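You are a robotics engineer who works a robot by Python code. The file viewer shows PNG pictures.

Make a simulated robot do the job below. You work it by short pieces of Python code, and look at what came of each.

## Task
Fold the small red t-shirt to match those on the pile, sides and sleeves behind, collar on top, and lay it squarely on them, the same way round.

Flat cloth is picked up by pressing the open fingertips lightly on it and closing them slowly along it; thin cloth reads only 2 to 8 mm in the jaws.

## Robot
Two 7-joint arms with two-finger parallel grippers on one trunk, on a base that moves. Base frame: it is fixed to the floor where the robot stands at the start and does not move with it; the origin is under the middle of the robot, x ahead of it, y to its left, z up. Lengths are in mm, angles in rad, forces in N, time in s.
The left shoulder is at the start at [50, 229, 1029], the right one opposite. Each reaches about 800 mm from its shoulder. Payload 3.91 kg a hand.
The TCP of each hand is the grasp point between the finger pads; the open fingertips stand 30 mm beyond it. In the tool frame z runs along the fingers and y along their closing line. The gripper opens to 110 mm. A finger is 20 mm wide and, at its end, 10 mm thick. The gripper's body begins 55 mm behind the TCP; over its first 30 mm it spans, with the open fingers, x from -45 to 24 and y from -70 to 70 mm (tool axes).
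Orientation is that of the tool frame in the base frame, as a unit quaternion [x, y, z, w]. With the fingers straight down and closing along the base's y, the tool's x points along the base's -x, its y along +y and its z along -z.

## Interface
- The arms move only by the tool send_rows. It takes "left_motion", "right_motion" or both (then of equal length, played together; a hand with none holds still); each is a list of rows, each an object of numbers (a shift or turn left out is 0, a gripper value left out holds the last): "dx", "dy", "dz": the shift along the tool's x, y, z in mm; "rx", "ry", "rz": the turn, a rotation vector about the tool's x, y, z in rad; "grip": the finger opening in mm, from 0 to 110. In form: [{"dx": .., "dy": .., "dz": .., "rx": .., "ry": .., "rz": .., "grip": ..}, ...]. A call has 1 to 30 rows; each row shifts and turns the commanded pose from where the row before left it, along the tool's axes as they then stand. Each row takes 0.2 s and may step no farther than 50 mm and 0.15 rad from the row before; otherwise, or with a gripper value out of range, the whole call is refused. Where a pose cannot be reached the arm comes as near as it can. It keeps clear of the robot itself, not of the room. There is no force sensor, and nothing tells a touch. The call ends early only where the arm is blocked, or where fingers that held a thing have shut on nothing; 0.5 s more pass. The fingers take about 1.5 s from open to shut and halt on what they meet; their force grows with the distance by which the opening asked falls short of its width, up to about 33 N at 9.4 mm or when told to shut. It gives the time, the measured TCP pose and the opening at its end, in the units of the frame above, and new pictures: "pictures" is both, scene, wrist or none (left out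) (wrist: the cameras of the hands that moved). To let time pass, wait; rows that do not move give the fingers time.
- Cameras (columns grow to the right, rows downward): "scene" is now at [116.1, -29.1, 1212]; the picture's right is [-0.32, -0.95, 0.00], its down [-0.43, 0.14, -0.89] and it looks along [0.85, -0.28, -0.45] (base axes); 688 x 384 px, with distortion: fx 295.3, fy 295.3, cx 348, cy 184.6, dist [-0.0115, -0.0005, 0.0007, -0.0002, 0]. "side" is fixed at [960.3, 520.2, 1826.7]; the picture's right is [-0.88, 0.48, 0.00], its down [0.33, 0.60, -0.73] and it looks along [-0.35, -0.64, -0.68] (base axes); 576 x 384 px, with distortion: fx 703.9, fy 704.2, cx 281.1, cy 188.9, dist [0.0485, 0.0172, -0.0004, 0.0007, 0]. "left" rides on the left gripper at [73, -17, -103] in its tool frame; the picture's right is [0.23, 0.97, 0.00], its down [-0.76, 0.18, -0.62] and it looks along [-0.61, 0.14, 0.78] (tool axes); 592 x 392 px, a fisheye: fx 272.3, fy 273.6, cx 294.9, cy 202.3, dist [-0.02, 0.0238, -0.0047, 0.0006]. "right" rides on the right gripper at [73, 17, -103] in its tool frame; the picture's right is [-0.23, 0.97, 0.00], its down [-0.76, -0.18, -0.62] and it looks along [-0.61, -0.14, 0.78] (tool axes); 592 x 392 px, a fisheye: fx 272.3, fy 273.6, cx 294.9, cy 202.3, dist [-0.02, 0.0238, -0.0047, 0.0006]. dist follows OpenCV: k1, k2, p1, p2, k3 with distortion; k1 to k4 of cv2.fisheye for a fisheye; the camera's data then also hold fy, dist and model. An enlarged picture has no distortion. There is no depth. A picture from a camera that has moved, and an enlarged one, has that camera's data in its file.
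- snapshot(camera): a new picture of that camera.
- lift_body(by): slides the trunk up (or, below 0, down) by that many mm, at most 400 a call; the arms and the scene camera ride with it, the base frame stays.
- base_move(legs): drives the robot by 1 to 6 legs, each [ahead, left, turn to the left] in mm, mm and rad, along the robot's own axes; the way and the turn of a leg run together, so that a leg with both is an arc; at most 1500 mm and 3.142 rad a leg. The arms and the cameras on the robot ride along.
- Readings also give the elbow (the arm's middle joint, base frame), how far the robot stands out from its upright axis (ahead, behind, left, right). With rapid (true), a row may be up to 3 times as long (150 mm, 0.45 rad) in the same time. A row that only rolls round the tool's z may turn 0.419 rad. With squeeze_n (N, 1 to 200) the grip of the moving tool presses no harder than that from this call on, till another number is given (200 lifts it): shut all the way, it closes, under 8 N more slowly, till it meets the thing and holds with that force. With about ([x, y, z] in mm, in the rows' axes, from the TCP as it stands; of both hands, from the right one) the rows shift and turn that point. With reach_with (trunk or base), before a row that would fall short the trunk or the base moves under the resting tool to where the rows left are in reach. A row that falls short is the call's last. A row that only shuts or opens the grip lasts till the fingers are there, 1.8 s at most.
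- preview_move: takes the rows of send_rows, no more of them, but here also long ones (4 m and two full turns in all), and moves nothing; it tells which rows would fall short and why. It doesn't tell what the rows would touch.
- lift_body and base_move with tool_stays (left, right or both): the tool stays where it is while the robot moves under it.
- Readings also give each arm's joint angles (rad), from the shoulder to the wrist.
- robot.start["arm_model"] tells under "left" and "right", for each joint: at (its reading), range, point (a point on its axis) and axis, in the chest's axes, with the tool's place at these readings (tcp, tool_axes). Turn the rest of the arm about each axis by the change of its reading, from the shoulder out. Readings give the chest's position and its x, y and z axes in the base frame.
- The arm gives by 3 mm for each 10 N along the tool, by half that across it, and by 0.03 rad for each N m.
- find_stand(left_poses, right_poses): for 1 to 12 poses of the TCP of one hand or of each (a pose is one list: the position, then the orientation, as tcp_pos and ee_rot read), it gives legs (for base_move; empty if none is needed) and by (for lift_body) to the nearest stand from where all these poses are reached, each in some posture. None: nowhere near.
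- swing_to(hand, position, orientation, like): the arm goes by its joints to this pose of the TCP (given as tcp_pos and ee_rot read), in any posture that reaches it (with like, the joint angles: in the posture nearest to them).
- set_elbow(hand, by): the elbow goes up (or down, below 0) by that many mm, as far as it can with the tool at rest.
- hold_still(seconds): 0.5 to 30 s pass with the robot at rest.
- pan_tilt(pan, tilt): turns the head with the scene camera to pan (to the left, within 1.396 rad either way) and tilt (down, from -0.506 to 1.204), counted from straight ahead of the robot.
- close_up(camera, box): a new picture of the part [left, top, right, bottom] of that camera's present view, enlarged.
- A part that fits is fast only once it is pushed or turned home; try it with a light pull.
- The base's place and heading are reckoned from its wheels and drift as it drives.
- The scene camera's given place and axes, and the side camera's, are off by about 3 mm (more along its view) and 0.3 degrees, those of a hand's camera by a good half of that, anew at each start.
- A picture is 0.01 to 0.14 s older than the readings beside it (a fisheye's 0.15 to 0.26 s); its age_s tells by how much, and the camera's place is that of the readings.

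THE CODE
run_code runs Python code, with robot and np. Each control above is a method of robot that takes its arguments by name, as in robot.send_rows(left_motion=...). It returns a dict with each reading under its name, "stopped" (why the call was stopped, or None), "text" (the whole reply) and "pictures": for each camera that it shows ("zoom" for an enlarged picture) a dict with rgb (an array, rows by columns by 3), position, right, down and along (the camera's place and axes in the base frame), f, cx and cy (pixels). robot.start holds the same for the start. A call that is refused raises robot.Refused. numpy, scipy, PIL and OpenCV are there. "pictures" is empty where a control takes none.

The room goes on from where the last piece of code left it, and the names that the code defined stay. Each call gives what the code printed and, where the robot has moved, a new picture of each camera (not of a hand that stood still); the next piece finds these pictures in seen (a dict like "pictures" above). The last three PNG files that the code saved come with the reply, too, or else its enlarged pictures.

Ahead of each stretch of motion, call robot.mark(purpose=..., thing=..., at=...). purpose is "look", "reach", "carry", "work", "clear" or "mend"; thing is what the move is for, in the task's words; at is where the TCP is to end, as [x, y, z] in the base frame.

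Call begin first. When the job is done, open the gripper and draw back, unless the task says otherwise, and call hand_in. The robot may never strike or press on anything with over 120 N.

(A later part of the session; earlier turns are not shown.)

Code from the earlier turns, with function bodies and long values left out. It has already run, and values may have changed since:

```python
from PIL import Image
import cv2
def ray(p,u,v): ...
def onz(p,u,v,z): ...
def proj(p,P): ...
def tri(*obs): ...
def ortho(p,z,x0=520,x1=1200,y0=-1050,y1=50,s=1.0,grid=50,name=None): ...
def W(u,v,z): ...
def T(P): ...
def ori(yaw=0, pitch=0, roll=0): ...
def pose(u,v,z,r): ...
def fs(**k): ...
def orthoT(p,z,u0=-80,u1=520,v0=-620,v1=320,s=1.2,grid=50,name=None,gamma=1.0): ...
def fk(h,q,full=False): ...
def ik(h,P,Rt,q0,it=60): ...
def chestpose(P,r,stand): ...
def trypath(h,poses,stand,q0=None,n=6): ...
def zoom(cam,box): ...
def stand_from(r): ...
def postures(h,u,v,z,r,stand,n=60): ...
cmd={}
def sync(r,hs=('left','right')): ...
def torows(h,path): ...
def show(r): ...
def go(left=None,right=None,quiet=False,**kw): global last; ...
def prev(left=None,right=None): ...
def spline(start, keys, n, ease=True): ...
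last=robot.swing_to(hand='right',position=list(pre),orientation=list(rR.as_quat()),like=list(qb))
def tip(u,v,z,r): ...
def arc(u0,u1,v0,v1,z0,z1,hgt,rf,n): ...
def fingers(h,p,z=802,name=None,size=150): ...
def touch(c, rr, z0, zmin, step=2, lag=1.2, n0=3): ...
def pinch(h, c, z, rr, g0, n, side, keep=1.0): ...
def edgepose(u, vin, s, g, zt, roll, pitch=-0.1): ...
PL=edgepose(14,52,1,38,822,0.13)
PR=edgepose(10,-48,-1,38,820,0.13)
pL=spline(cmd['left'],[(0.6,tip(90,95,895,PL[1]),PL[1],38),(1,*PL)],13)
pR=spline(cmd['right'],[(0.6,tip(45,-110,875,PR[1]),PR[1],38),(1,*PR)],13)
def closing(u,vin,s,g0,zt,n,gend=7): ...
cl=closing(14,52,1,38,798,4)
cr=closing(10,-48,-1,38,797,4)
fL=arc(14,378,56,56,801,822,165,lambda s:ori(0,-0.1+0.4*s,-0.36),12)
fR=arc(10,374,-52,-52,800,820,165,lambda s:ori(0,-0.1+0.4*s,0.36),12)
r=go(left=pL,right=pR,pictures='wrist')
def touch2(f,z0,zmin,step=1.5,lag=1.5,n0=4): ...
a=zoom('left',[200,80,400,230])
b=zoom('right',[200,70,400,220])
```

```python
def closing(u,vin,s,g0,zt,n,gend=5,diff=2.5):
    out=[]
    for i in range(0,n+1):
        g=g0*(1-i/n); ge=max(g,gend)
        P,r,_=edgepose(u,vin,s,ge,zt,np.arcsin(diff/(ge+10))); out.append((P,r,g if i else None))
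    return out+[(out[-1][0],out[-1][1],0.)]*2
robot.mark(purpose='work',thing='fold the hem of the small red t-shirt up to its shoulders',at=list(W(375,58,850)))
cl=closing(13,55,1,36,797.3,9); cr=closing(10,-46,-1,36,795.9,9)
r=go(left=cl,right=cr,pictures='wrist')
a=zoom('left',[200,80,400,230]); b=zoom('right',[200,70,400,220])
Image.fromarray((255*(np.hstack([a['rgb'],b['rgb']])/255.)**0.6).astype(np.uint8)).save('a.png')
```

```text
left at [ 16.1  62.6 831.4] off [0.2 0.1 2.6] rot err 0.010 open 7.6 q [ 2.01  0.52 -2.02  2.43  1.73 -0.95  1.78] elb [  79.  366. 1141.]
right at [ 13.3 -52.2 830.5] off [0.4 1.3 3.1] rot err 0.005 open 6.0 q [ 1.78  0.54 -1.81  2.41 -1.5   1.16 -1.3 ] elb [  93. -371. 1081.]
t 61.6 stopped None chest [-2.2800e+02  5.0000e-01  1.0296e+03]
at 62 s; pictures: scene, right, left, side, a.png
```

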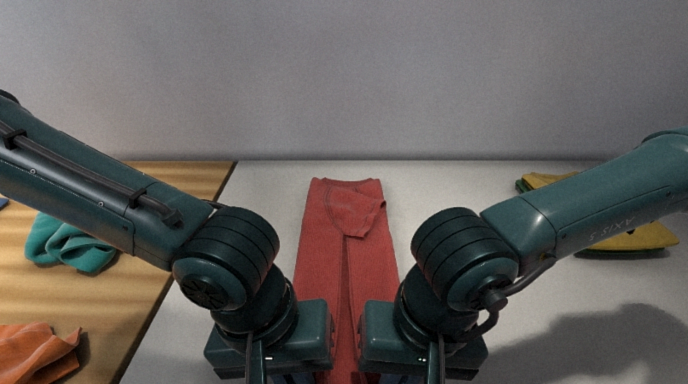

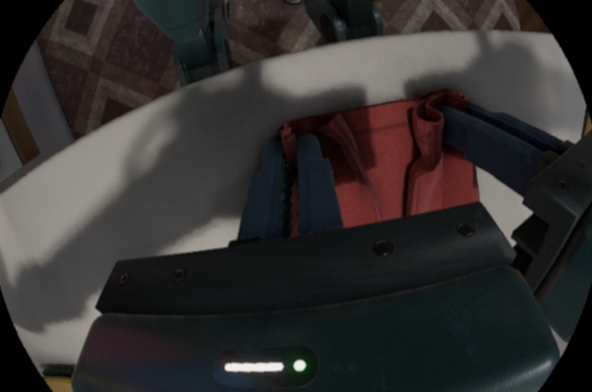

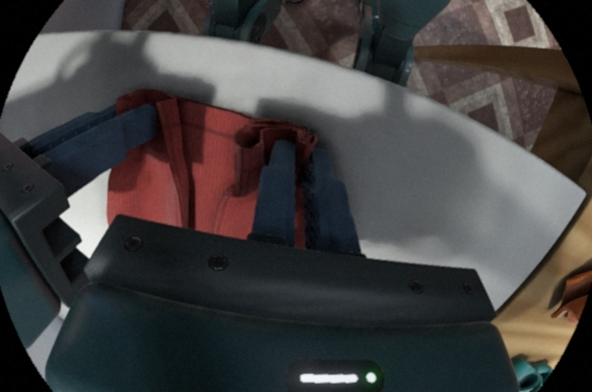

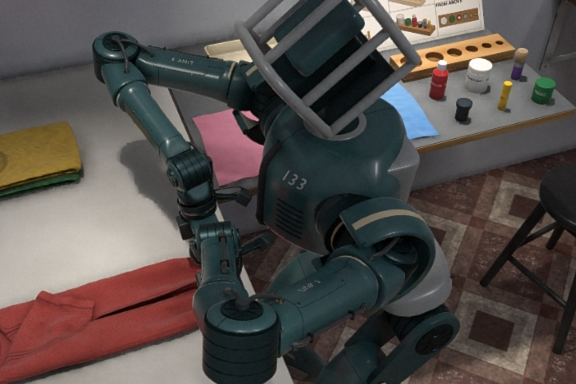

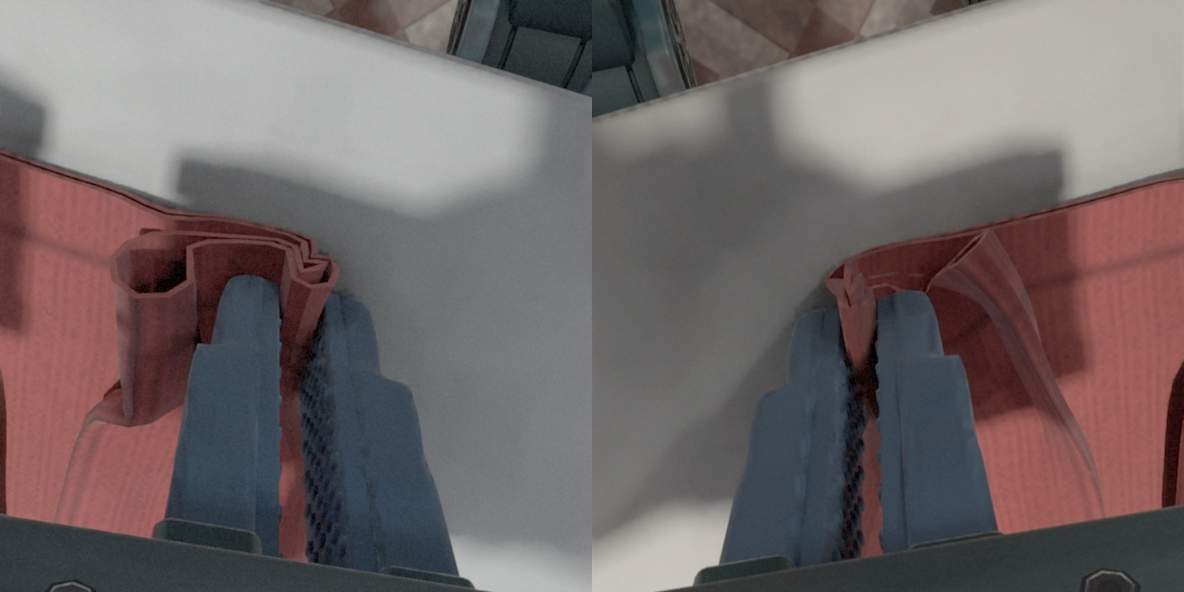

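```python
def tipT(h): return T(cmd[h][0]+30*cmd[h][1].apply([0,0,1]))
tl,tr=tipT('left'),tipT('right'); print(tl,tr)
fL=arc(tl[0],366,tl[1],tl[1]+1,802,826,150,lambda s:ori(0,-0.1+0.1*s,-0.168-0.06*min(1,4*s)),20)
fR=arc(tr[0],363,tr[1],tr[1]-1,801,825,150,lambda s:ori(0,-0.1+0.1*s,0.168+0.06*min(1,4*s)),20)
rp=prev(left=fL,right=fR)
if 'every row' in rp['text']:
    r=go(left=fL,right=fR,pictures='both'); p=r['pictures']
    z1=zoom('scene',[250,150,450,330]); z2=zoom('side',[0,230,200,384])
    Image.fromarray(np.hstack([orthoT(z1,808,120,470,-150,150,s=2,gamma=0.6),orthoT(z2,808,120,470,-150,150,s=2,gamma=0.6)])).save('a.png')
    Image.fromarray((255*(np.vstack([cv2.resize(z1['rgb'],(1152,643)),cv2.resize(z2['rgb'],(1152,768))])/255.)**0.6).astype(np.uint8)).save('b.png')
```

```text
[ 13.   57.5 799.4] [ 10.  -48.5 798. ]
every row is in reach
left at [365.8  64.2 855.3] off [-0.2 -1.1  0.1] rot err 0.002 open 7.3 q [ 1.73  0.24 -1.86  0.98  2.02 -1.3   0.67] elb [ 126.  285. 1072.]
right at [363.7 -55.  854.1] off [ 0.7  1.3 -0.1] rot err 0.001 open 3.7 q [ 1.64  0.24 -1.68  0.97 -1.29  1.38 -2.43] elb [ 127. -283. 1048.]
t 66.1 stopped None chest [-2.2770e+02  5.0000e-01  1.0298e+03]
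at 66 s; pictures: scene, right, left, side, a.png, b.png
```

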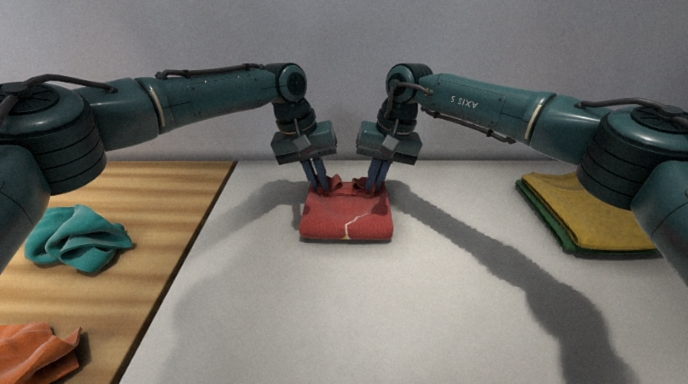

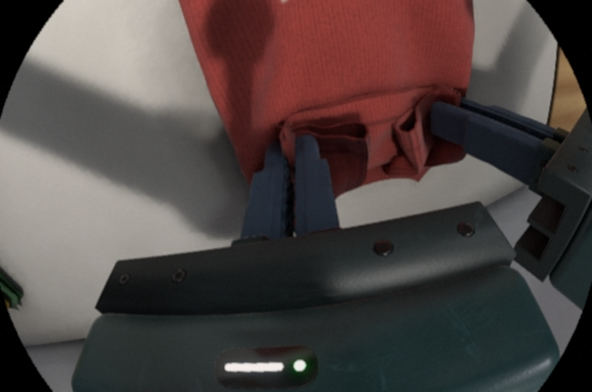

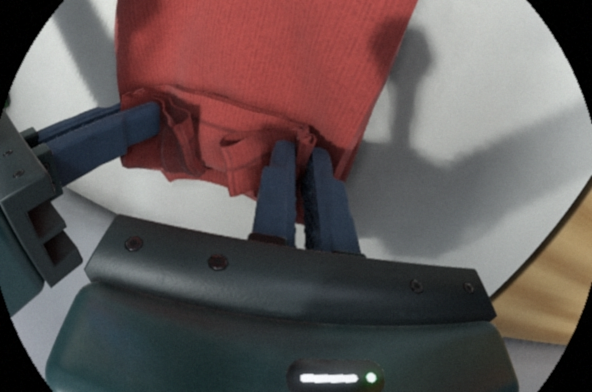

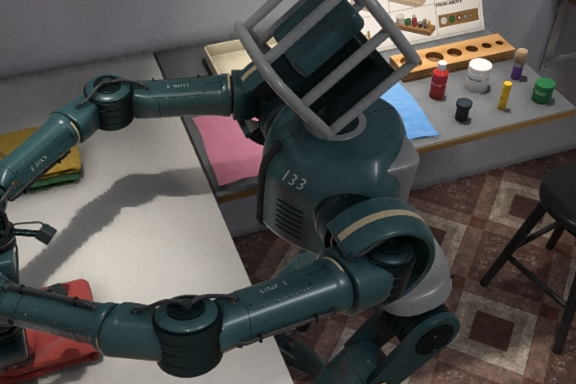

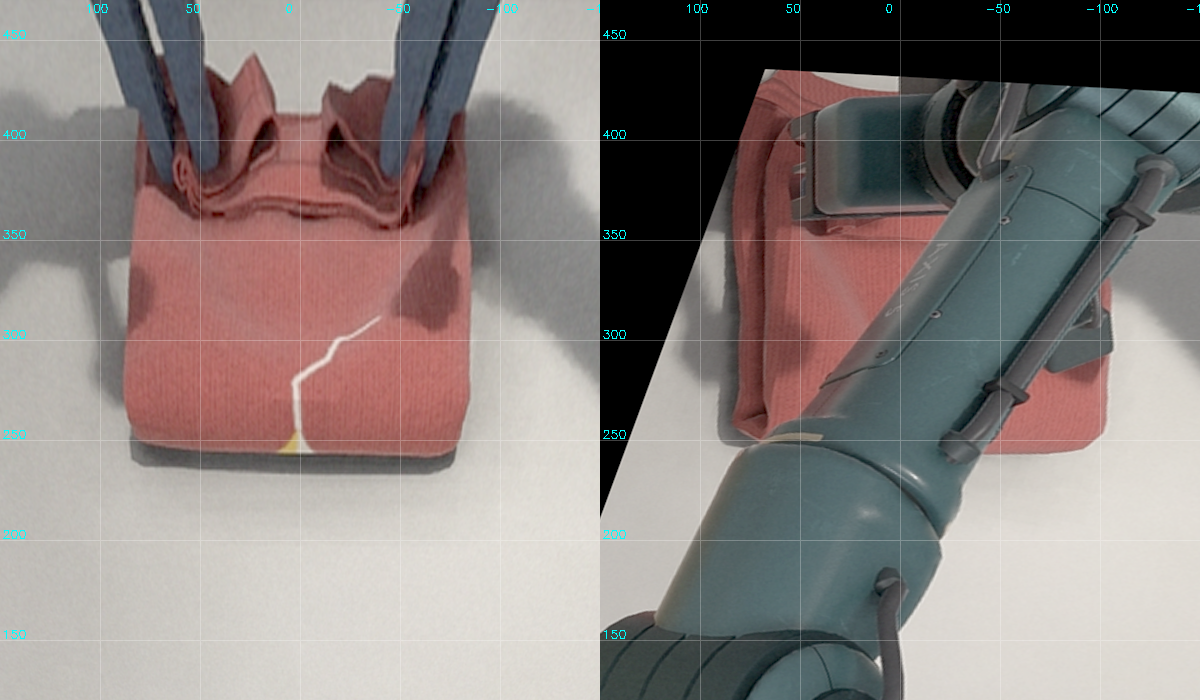

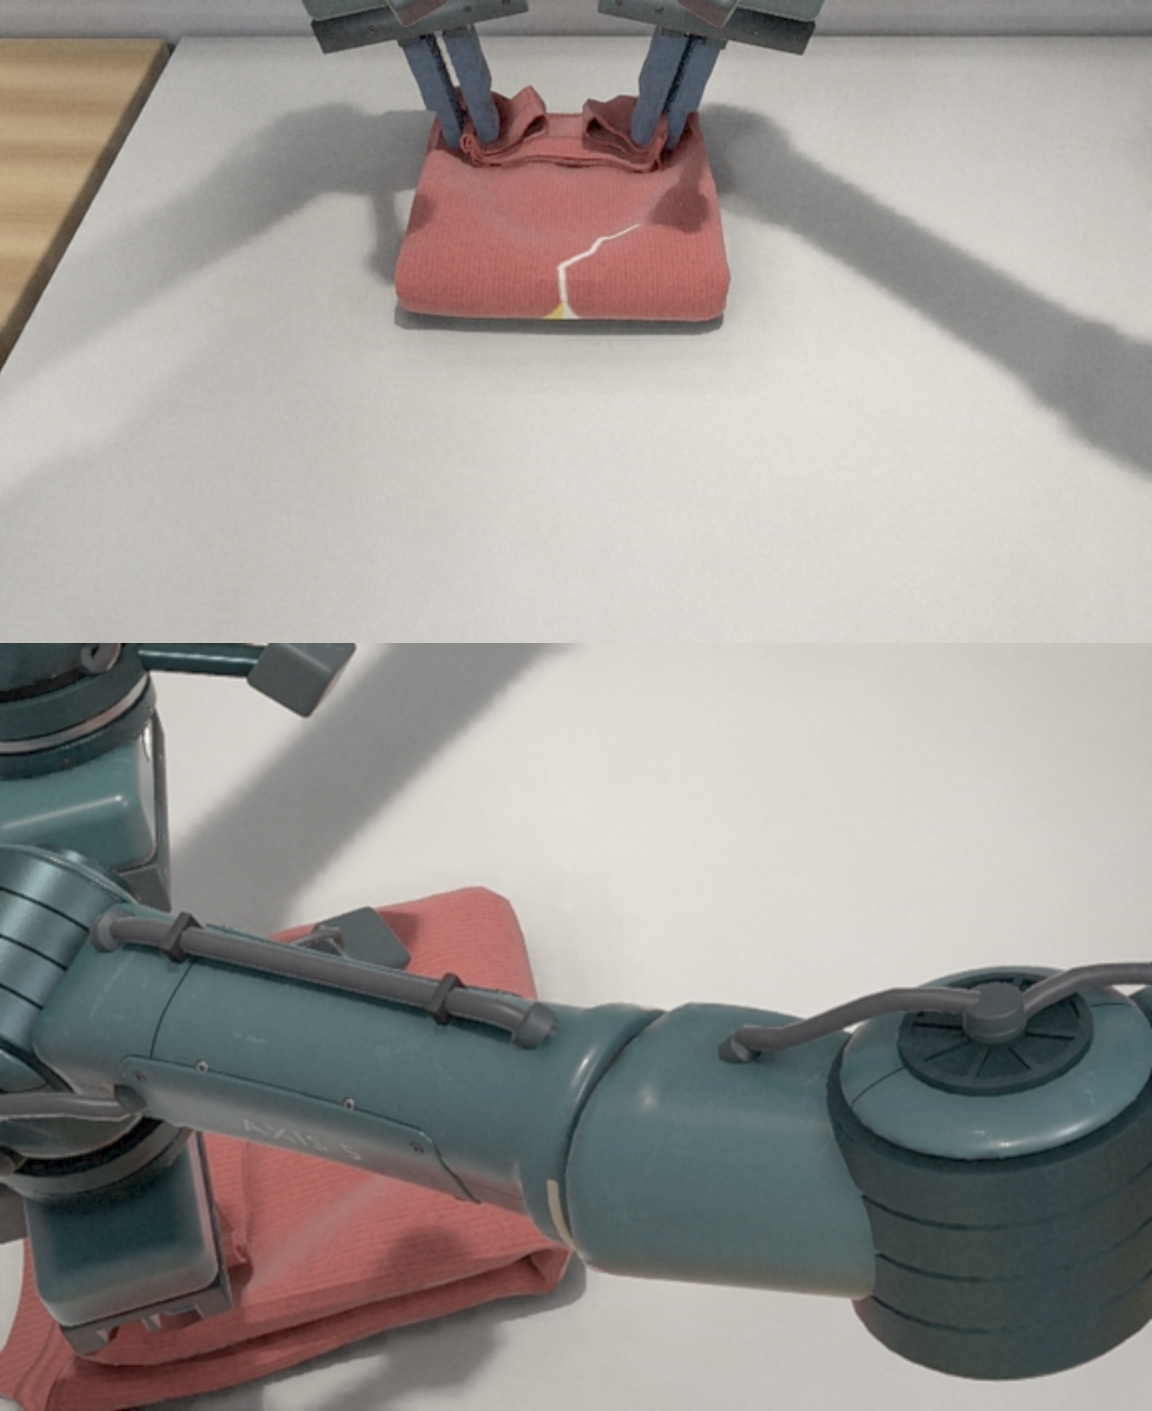

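```python
a=zoom('left',[80,0,420,240]); b=zoom('right',[170,0,510,240])
Image.fromarray(np.hstack([orthoT(a,805,220,520,-150,150,s=2.4,gamma=0.6),orthoT(b,804,220,520,-150,150,s=2.4,gamma=0.6)])).save('a.png')
Image.fromarray((255*(np.hstack([a['rgb'],b['rgb']])/255.)**0.6).astype(np.uint8)).resize((1776,888)).save('b.png')
c=zoom('side',[0,310,110,384]); Image.fromarray((255*(c['rgb']/255.)**0.6).astype(np.uint8)).resize((1152,768)).save('c.png')
```

```text
at 71 s; pictures: a.png, b.png, c.png
```

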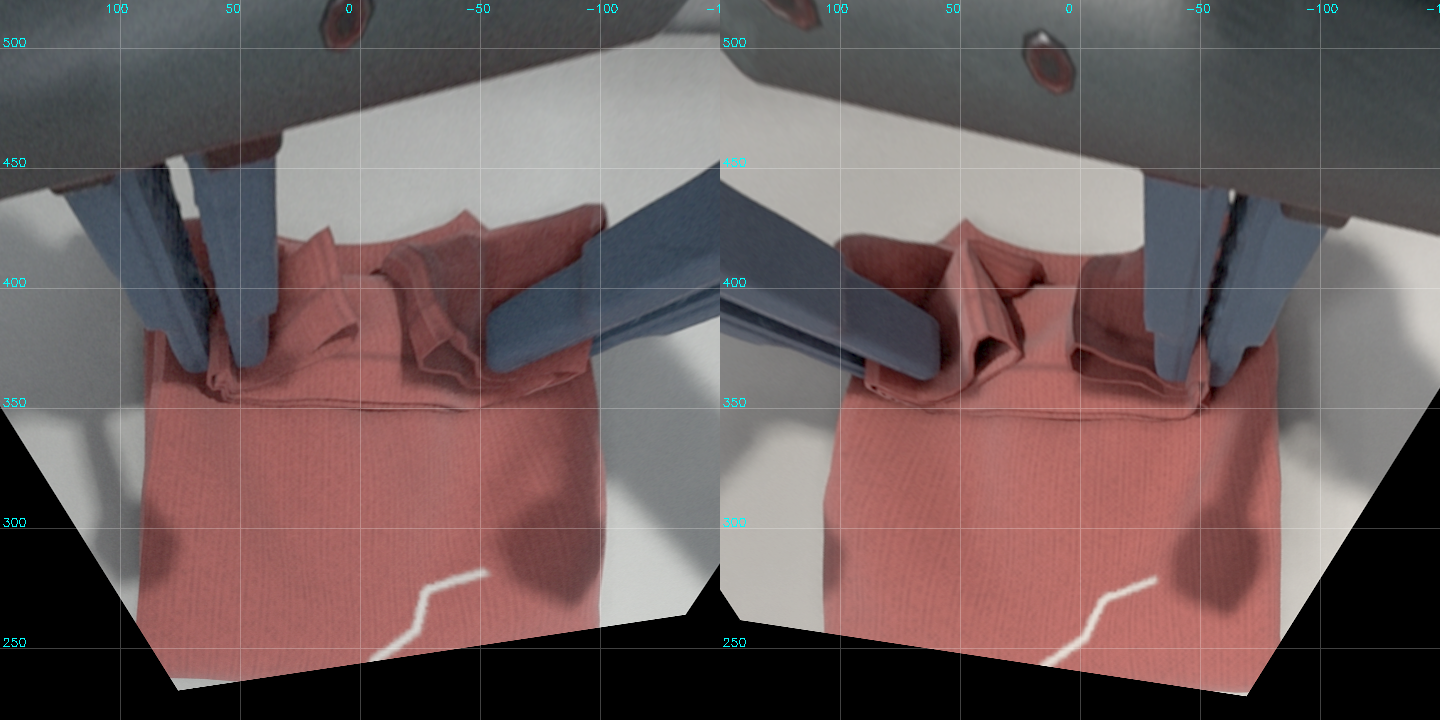

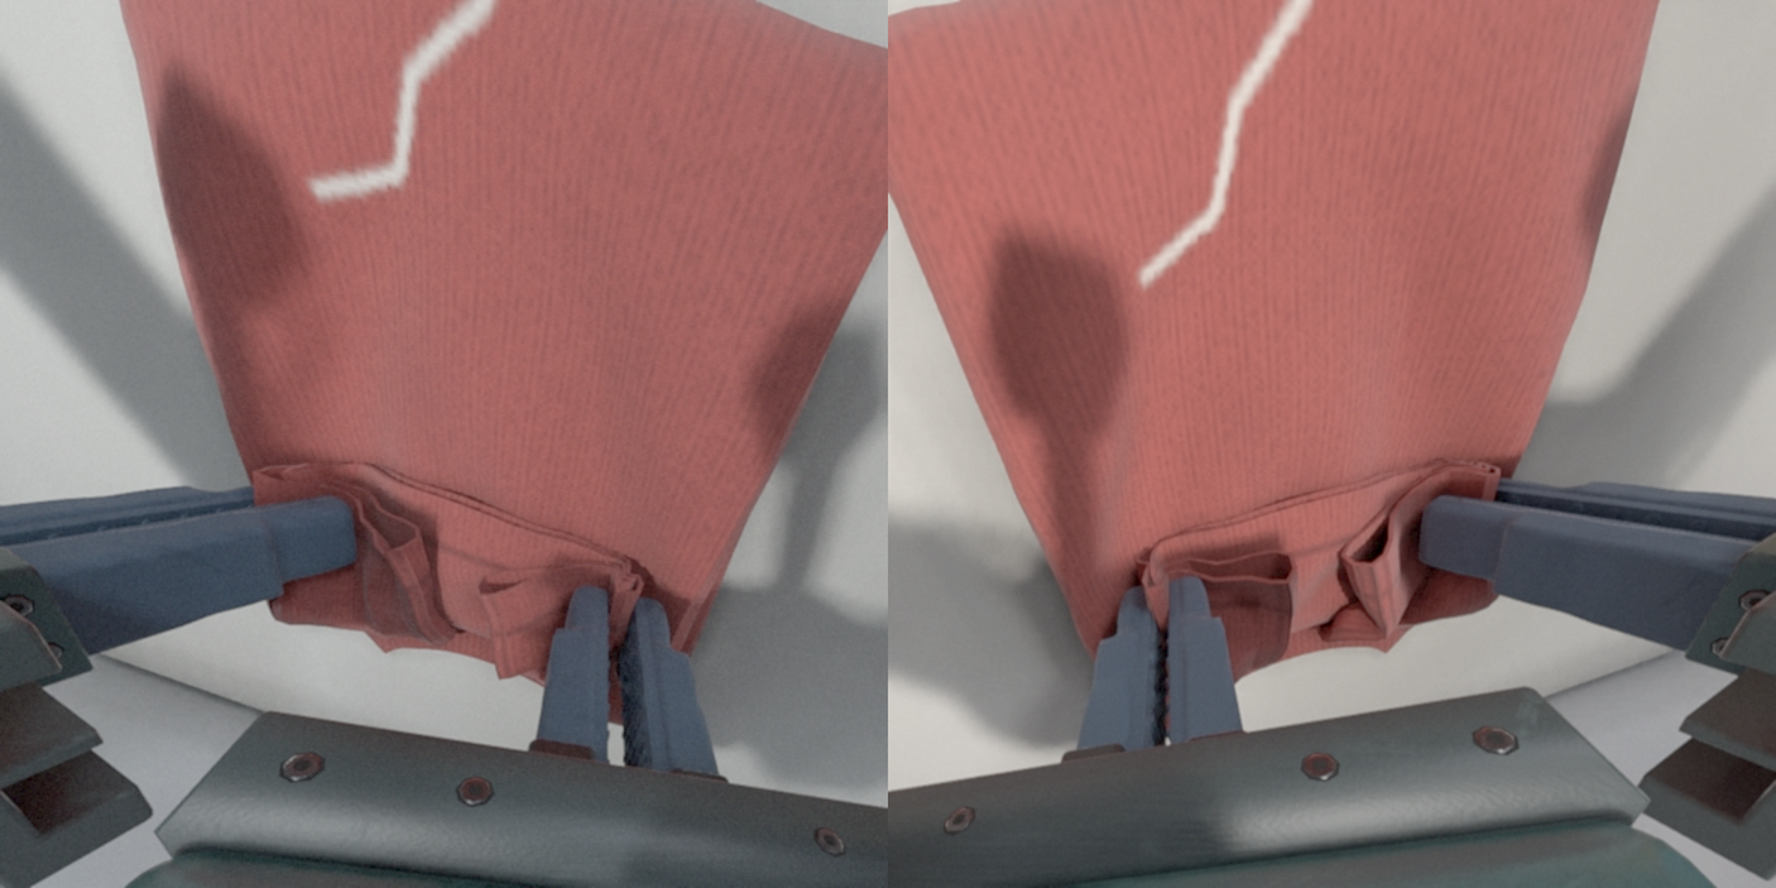

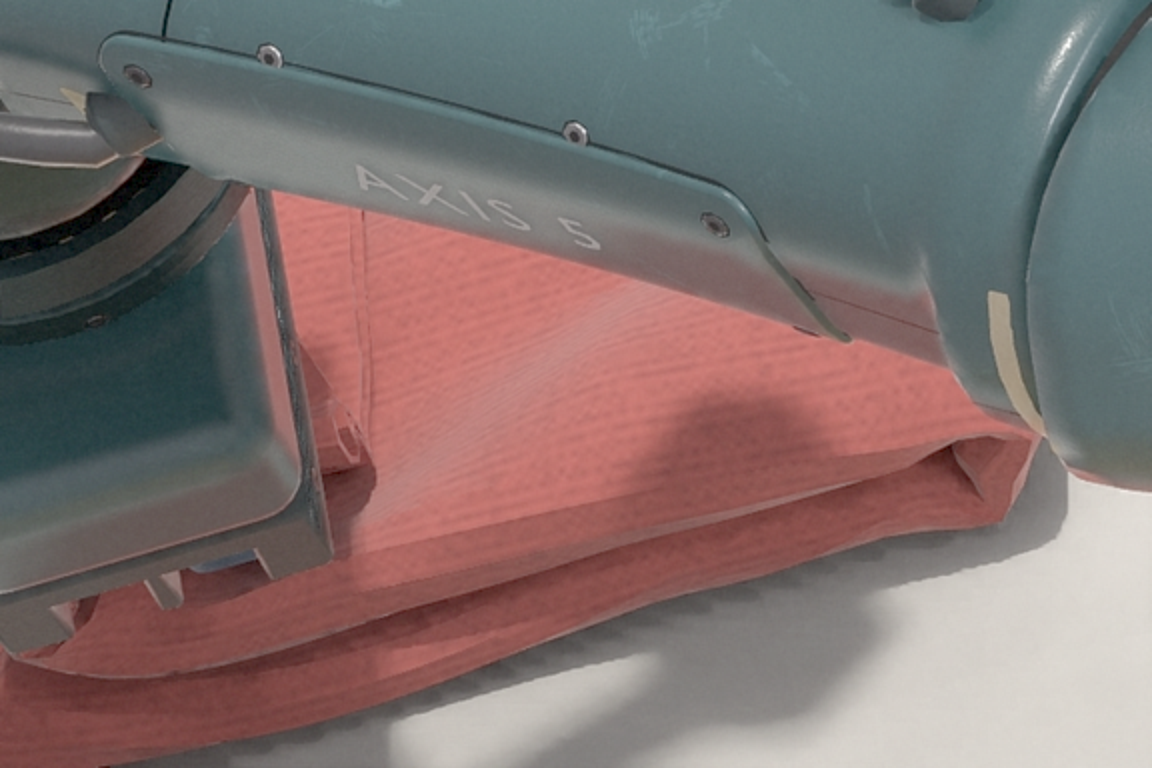

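```python
robot.mark(purpose='mend',thing='cross fold of the small red t-shirt',at=list(W(296,58,860)))
def both(keys,n,vl=58.5,vr=-49.5,roll=0.228,ease=True):
    kl=[(t,tip(u,vl,z,ori(0,p,-roll)),ori(0,p,-roll),None) for t,u,z,p in keys]
    kr=[(t,tip(u-3,vr,z-1,ori(0,p,roll)),ori(0,p,roll),None) for t,u,z,p in keys]
    return dict(left=spline(cmd['left'],kl,n,ease),right=spline(cmd['right'],kr,n,ease))
m=both([(0.15,325,895,-0.05),(0.35,225,950,-0.15),(0.52,168,942,-0.25),(0.75,235,900,-0.4),(1,294,838,-0.5)],24,ease=False)
rp=prev(**m)
if 'every row' in rp['text']:
    r=go(**m,pictures='both'); p=r['pictures']
    z1=zoom('scene',[250,150,450,330]); z2=zoom('side',[0,230,200,384])
    Image.fromarray(np.hstack([orthoT(z1,812,120,470,-150,150,s=2,gamma=0.6),orthoT(z2,812,120,470,-150,150,s=2,gamma=0.6)])).save('a.png')
    Image.fromarray((255*(np.vstack([cv2.resize(z1['rgb'],(1152,643)),cv2.resize(z2['rgb'],(1152,768))])/255.)**0.6).astype(np.uint8)).save('b.png')
```

```text
every row is in reach
left at [307.8  64.7 863.9] off [-0.2 -0.6  0.3] rot err 0.002 open 7.3 q [ 1.66  0.13 -1.84  0.7   2.29 -1.76  0.64] elb [ 133.  248. 1051.]
right at [305.  -54.9 862. ] off [ 0.   1.4 -0.6] rot err 0.004 open 3.7 q [ 1.59  0.12 -1.66  0.71 -1.01  1.8  -2.45] elb [ 132. -246. 1035.]
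t 76.1 stopped None chest [-2.2750e+02  5.0000e-01  1.0294e+03]
at 77 s; pictures: scene, right, left, side, a.png, b.png
```

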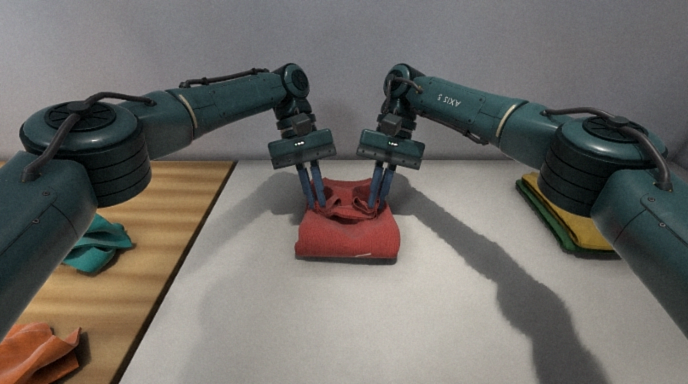

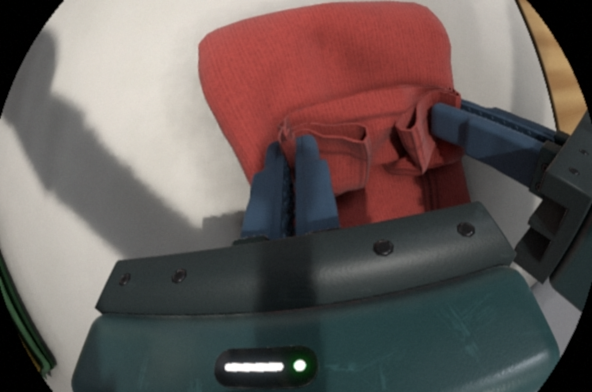

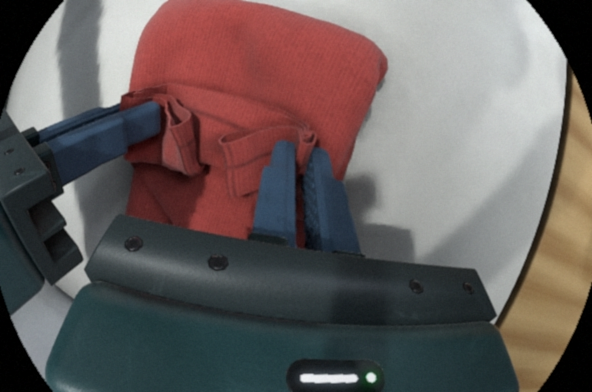

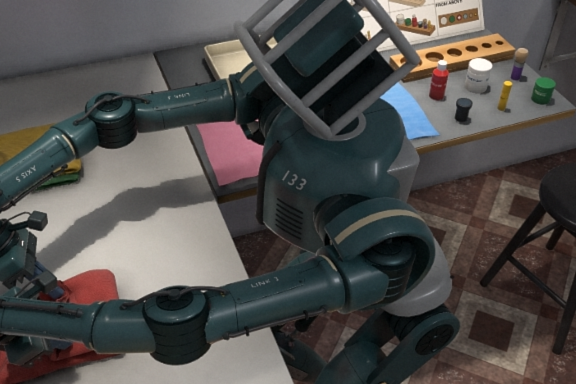

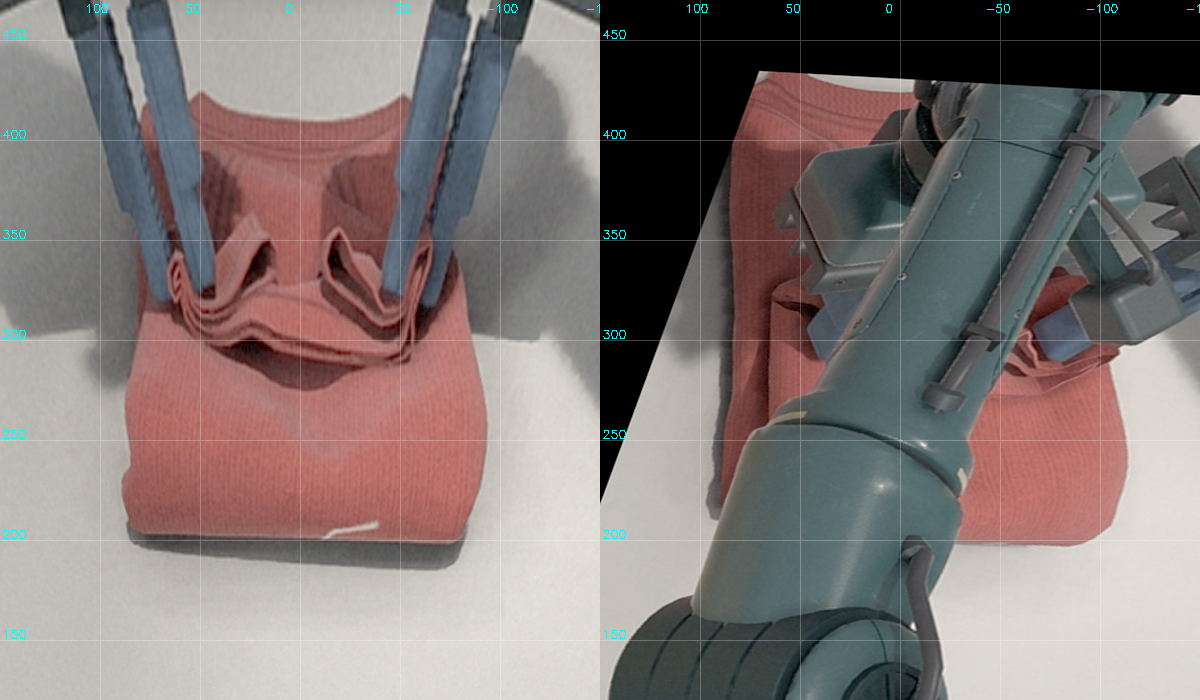

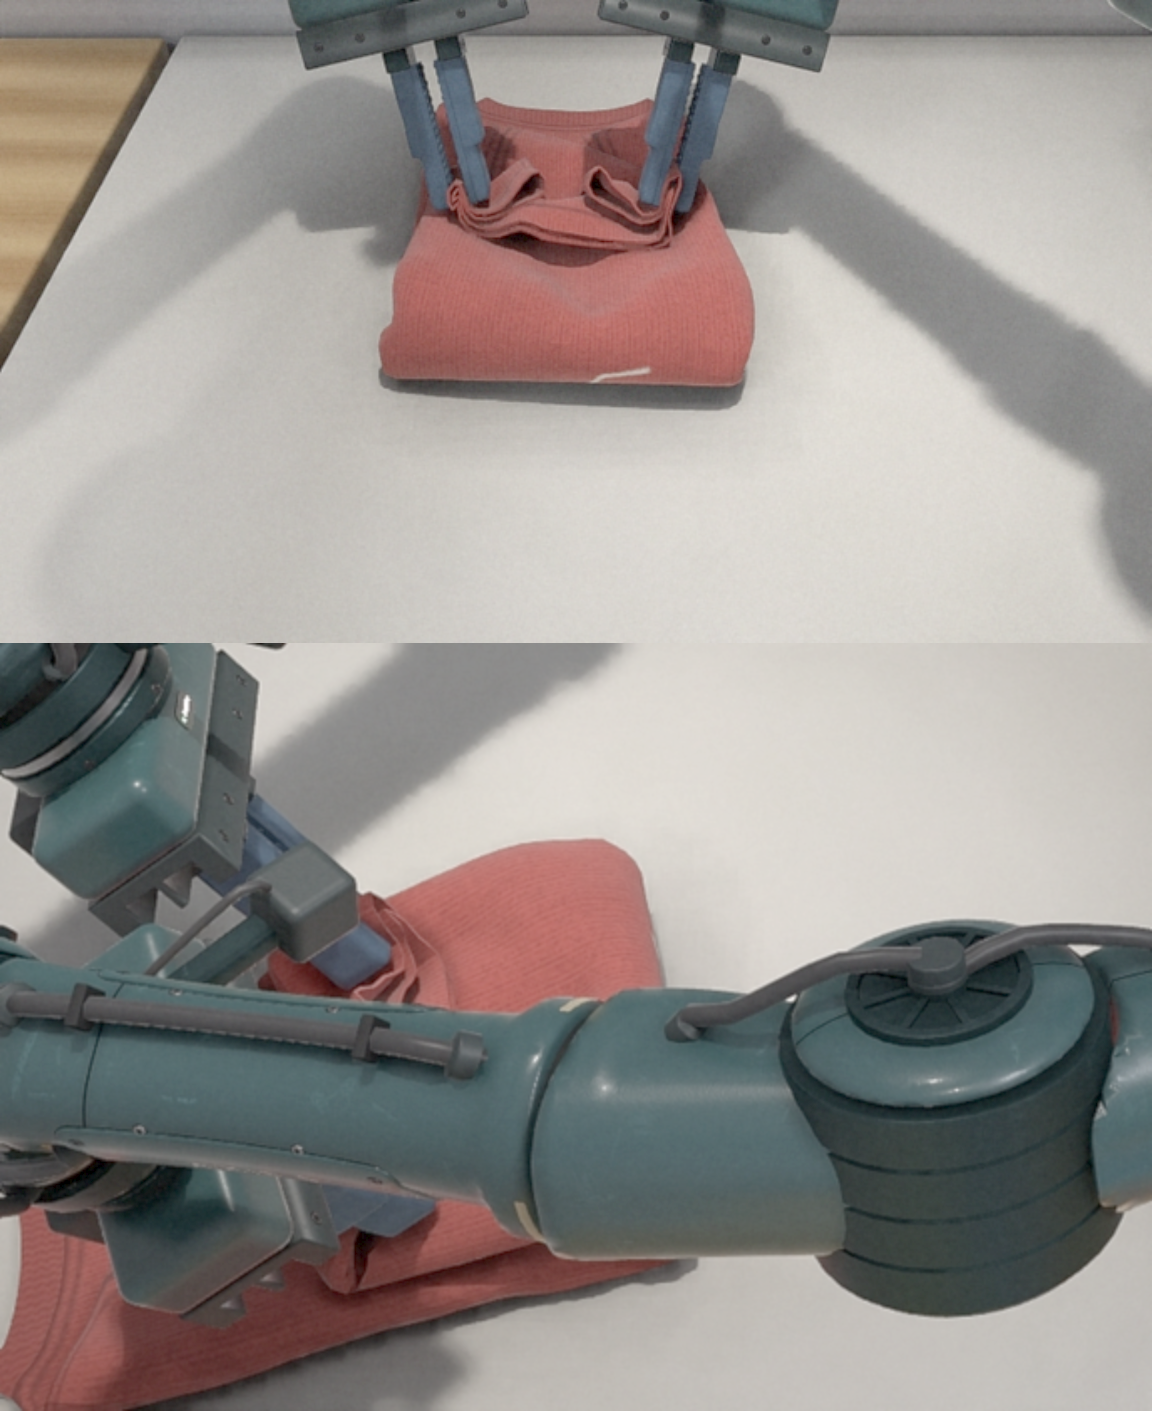

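```python
robot.mark(purpose='work',thing='cross fold of the small red t-shirt',at=list(W(400,75,900)))
def pair(keys,n,ease=False):
    kl=[(t,tip(u,4.5+w,z,ori(0,p,-ro)),ori(0,p,-ro),g) for t,u,w,z,p,ro,g in keys]
    kr=[(t,tip(u-3,4.5-w,z-1,ori(0,p,ro)),ori(0,p,ro),g) for t,u,w,z,p,ro,g in keys]
    return dict(left=spline(cmd['left'],kl,n,ease),right=spline(cmd['right'],kr,n,ease))
m=pair([(0.2,319,54,838,-0.3,0.228,0),(0.36,324,58,839,-0.2,0.2,22),(0.48,340,62,836,-0.1,0.18,34),(0.72,398,64,833,0.15,0.18,36),(1,385,95,900,0.2,0.18,36)],22)
rp=prev(**m)
if 'every row' in rp['text']:
    r=go(**m,pictures='both'); p=r['pictures']
    z1=zoom('scene',[250,150,450,330]); z2=zoom('side',[0,230,200,384])
    Image.fromarray(np.hstack([orthoT(z1,812,120,470,-150,150,s=2,gamma=0.6),orthoT(z2,812,120,470,-150,150,s=2,gamma=0.6)])).save('a.png')
    Image.fromarray((255*(np.vstack([cv2.resize(z1['rgb'],(1152,643)),cv2.resize(z2['rgb'],(1152,768))])/255.)**0.6).astype(np.uint8)).save('b.png')
```

```text
every row is in reach
left at [379.5 104.4 929. ] off [ 0.4 -0.5  0.1] rot err 0.003 open 34.8 q [ 1.91  0.37 -1.9   1.15  1.95 -1.25  0.7 ] elb [ 104.  323. 1121.]
right at [376.2 -94.7 927.5] off [ 0.1  1.2 -0.4] rot err 0.002 open 34.1 q [ 1.81  0.37 -1.72  1.15 -1.35  1.34 -2.39] elb [ 110. -323. 1096.]
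t 81.6 stopped None chest [-2.2730e+02  4.0000e-01  1.0292e+03]
at 82 s; pictures: scene, right, left, side, a.png, b.png
```

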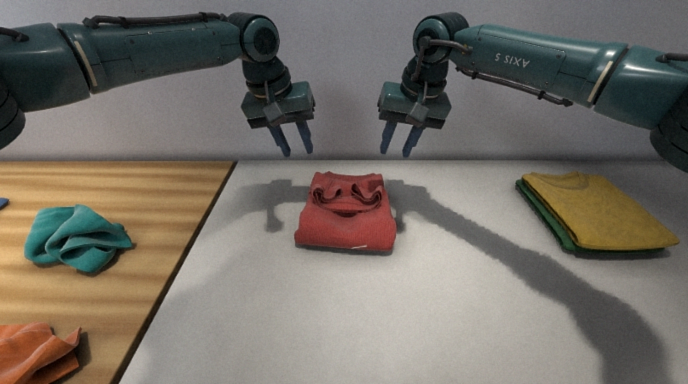

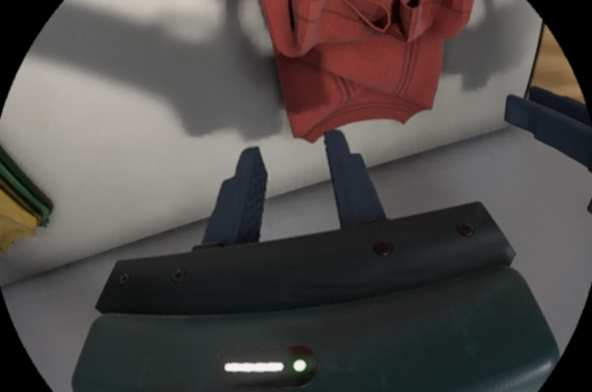

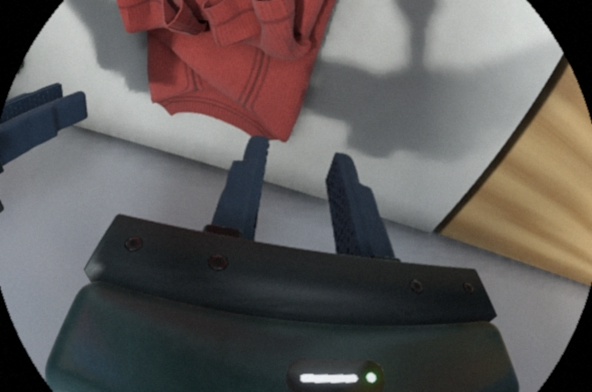

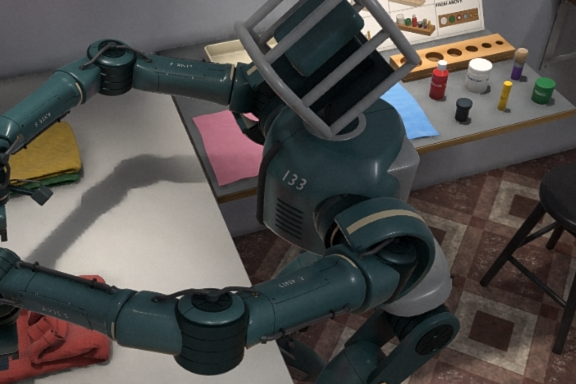

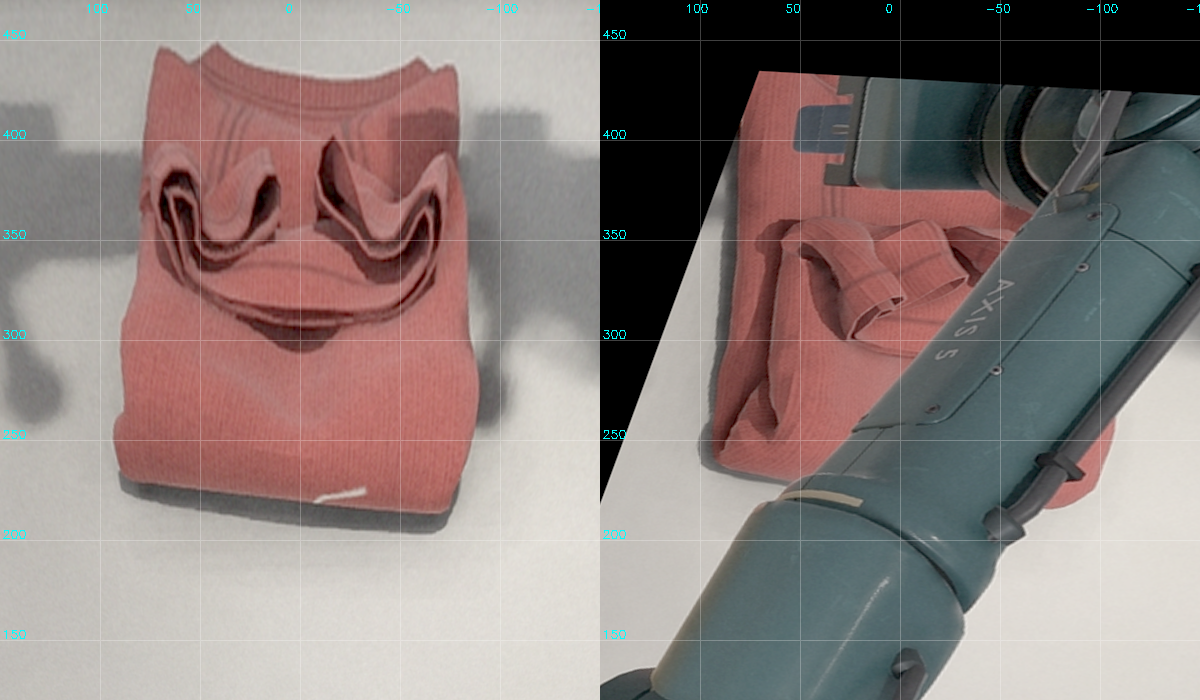

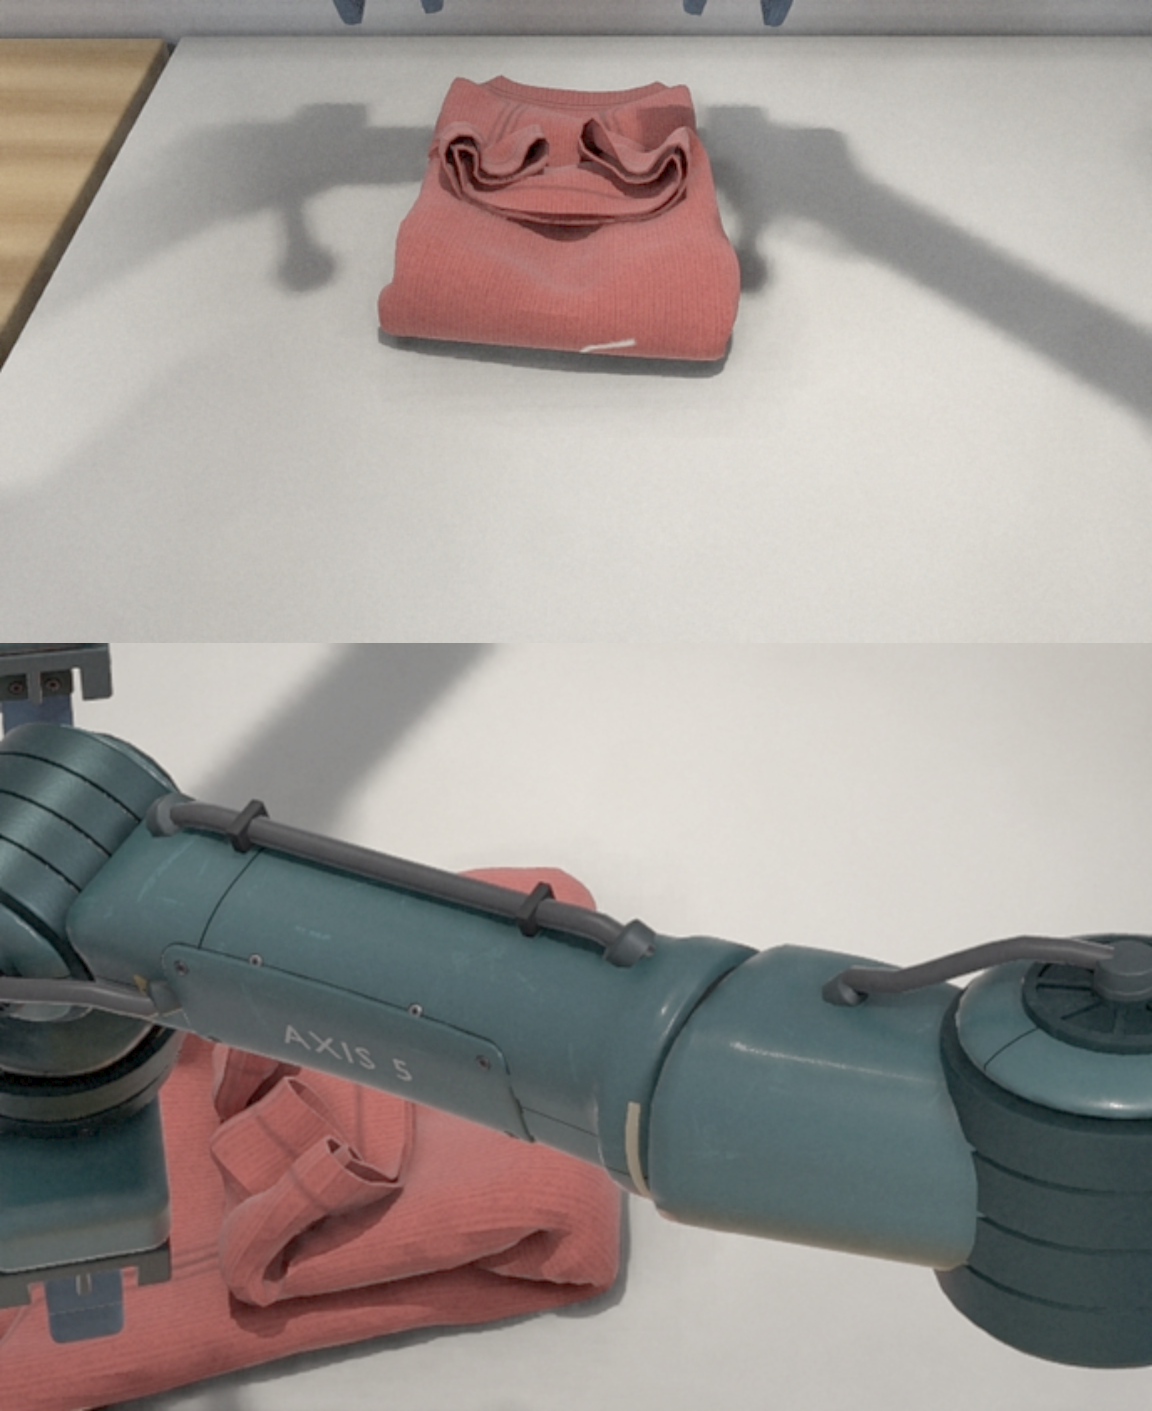

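```python
zs=zoom('scene',[300,160,395,235]); zl_=zoom('left',[110,0,345,150]); zr_=zoom('right',[250,0,485,150]); zd_=zoom('side',[0,290,120,384])
def big(z,f=1.6): return cv2.resize((255*(z['rgb']/255.)**0.6).astype(np.uint8),None,fx=f,fy=f,interpolation=cv2.INTER_CUBIC)
Image.fromarray(big(zs,2)).save('a.png'); Image.fromarray(np.hstack([big(zl_,1.5),big(zr_,1.5)])).save('b.png'); Image.fromarray(big(zd_,2)).save('c.png')
print(zs['rgb'].shape,zl_['rgb'].shape,zd_['rgb'].shape)
```

```text
(382, 688, 3) (592, 592, 3) (384, 576, 3)
at 82 s; pictures: a.png, b.png, c.png
```

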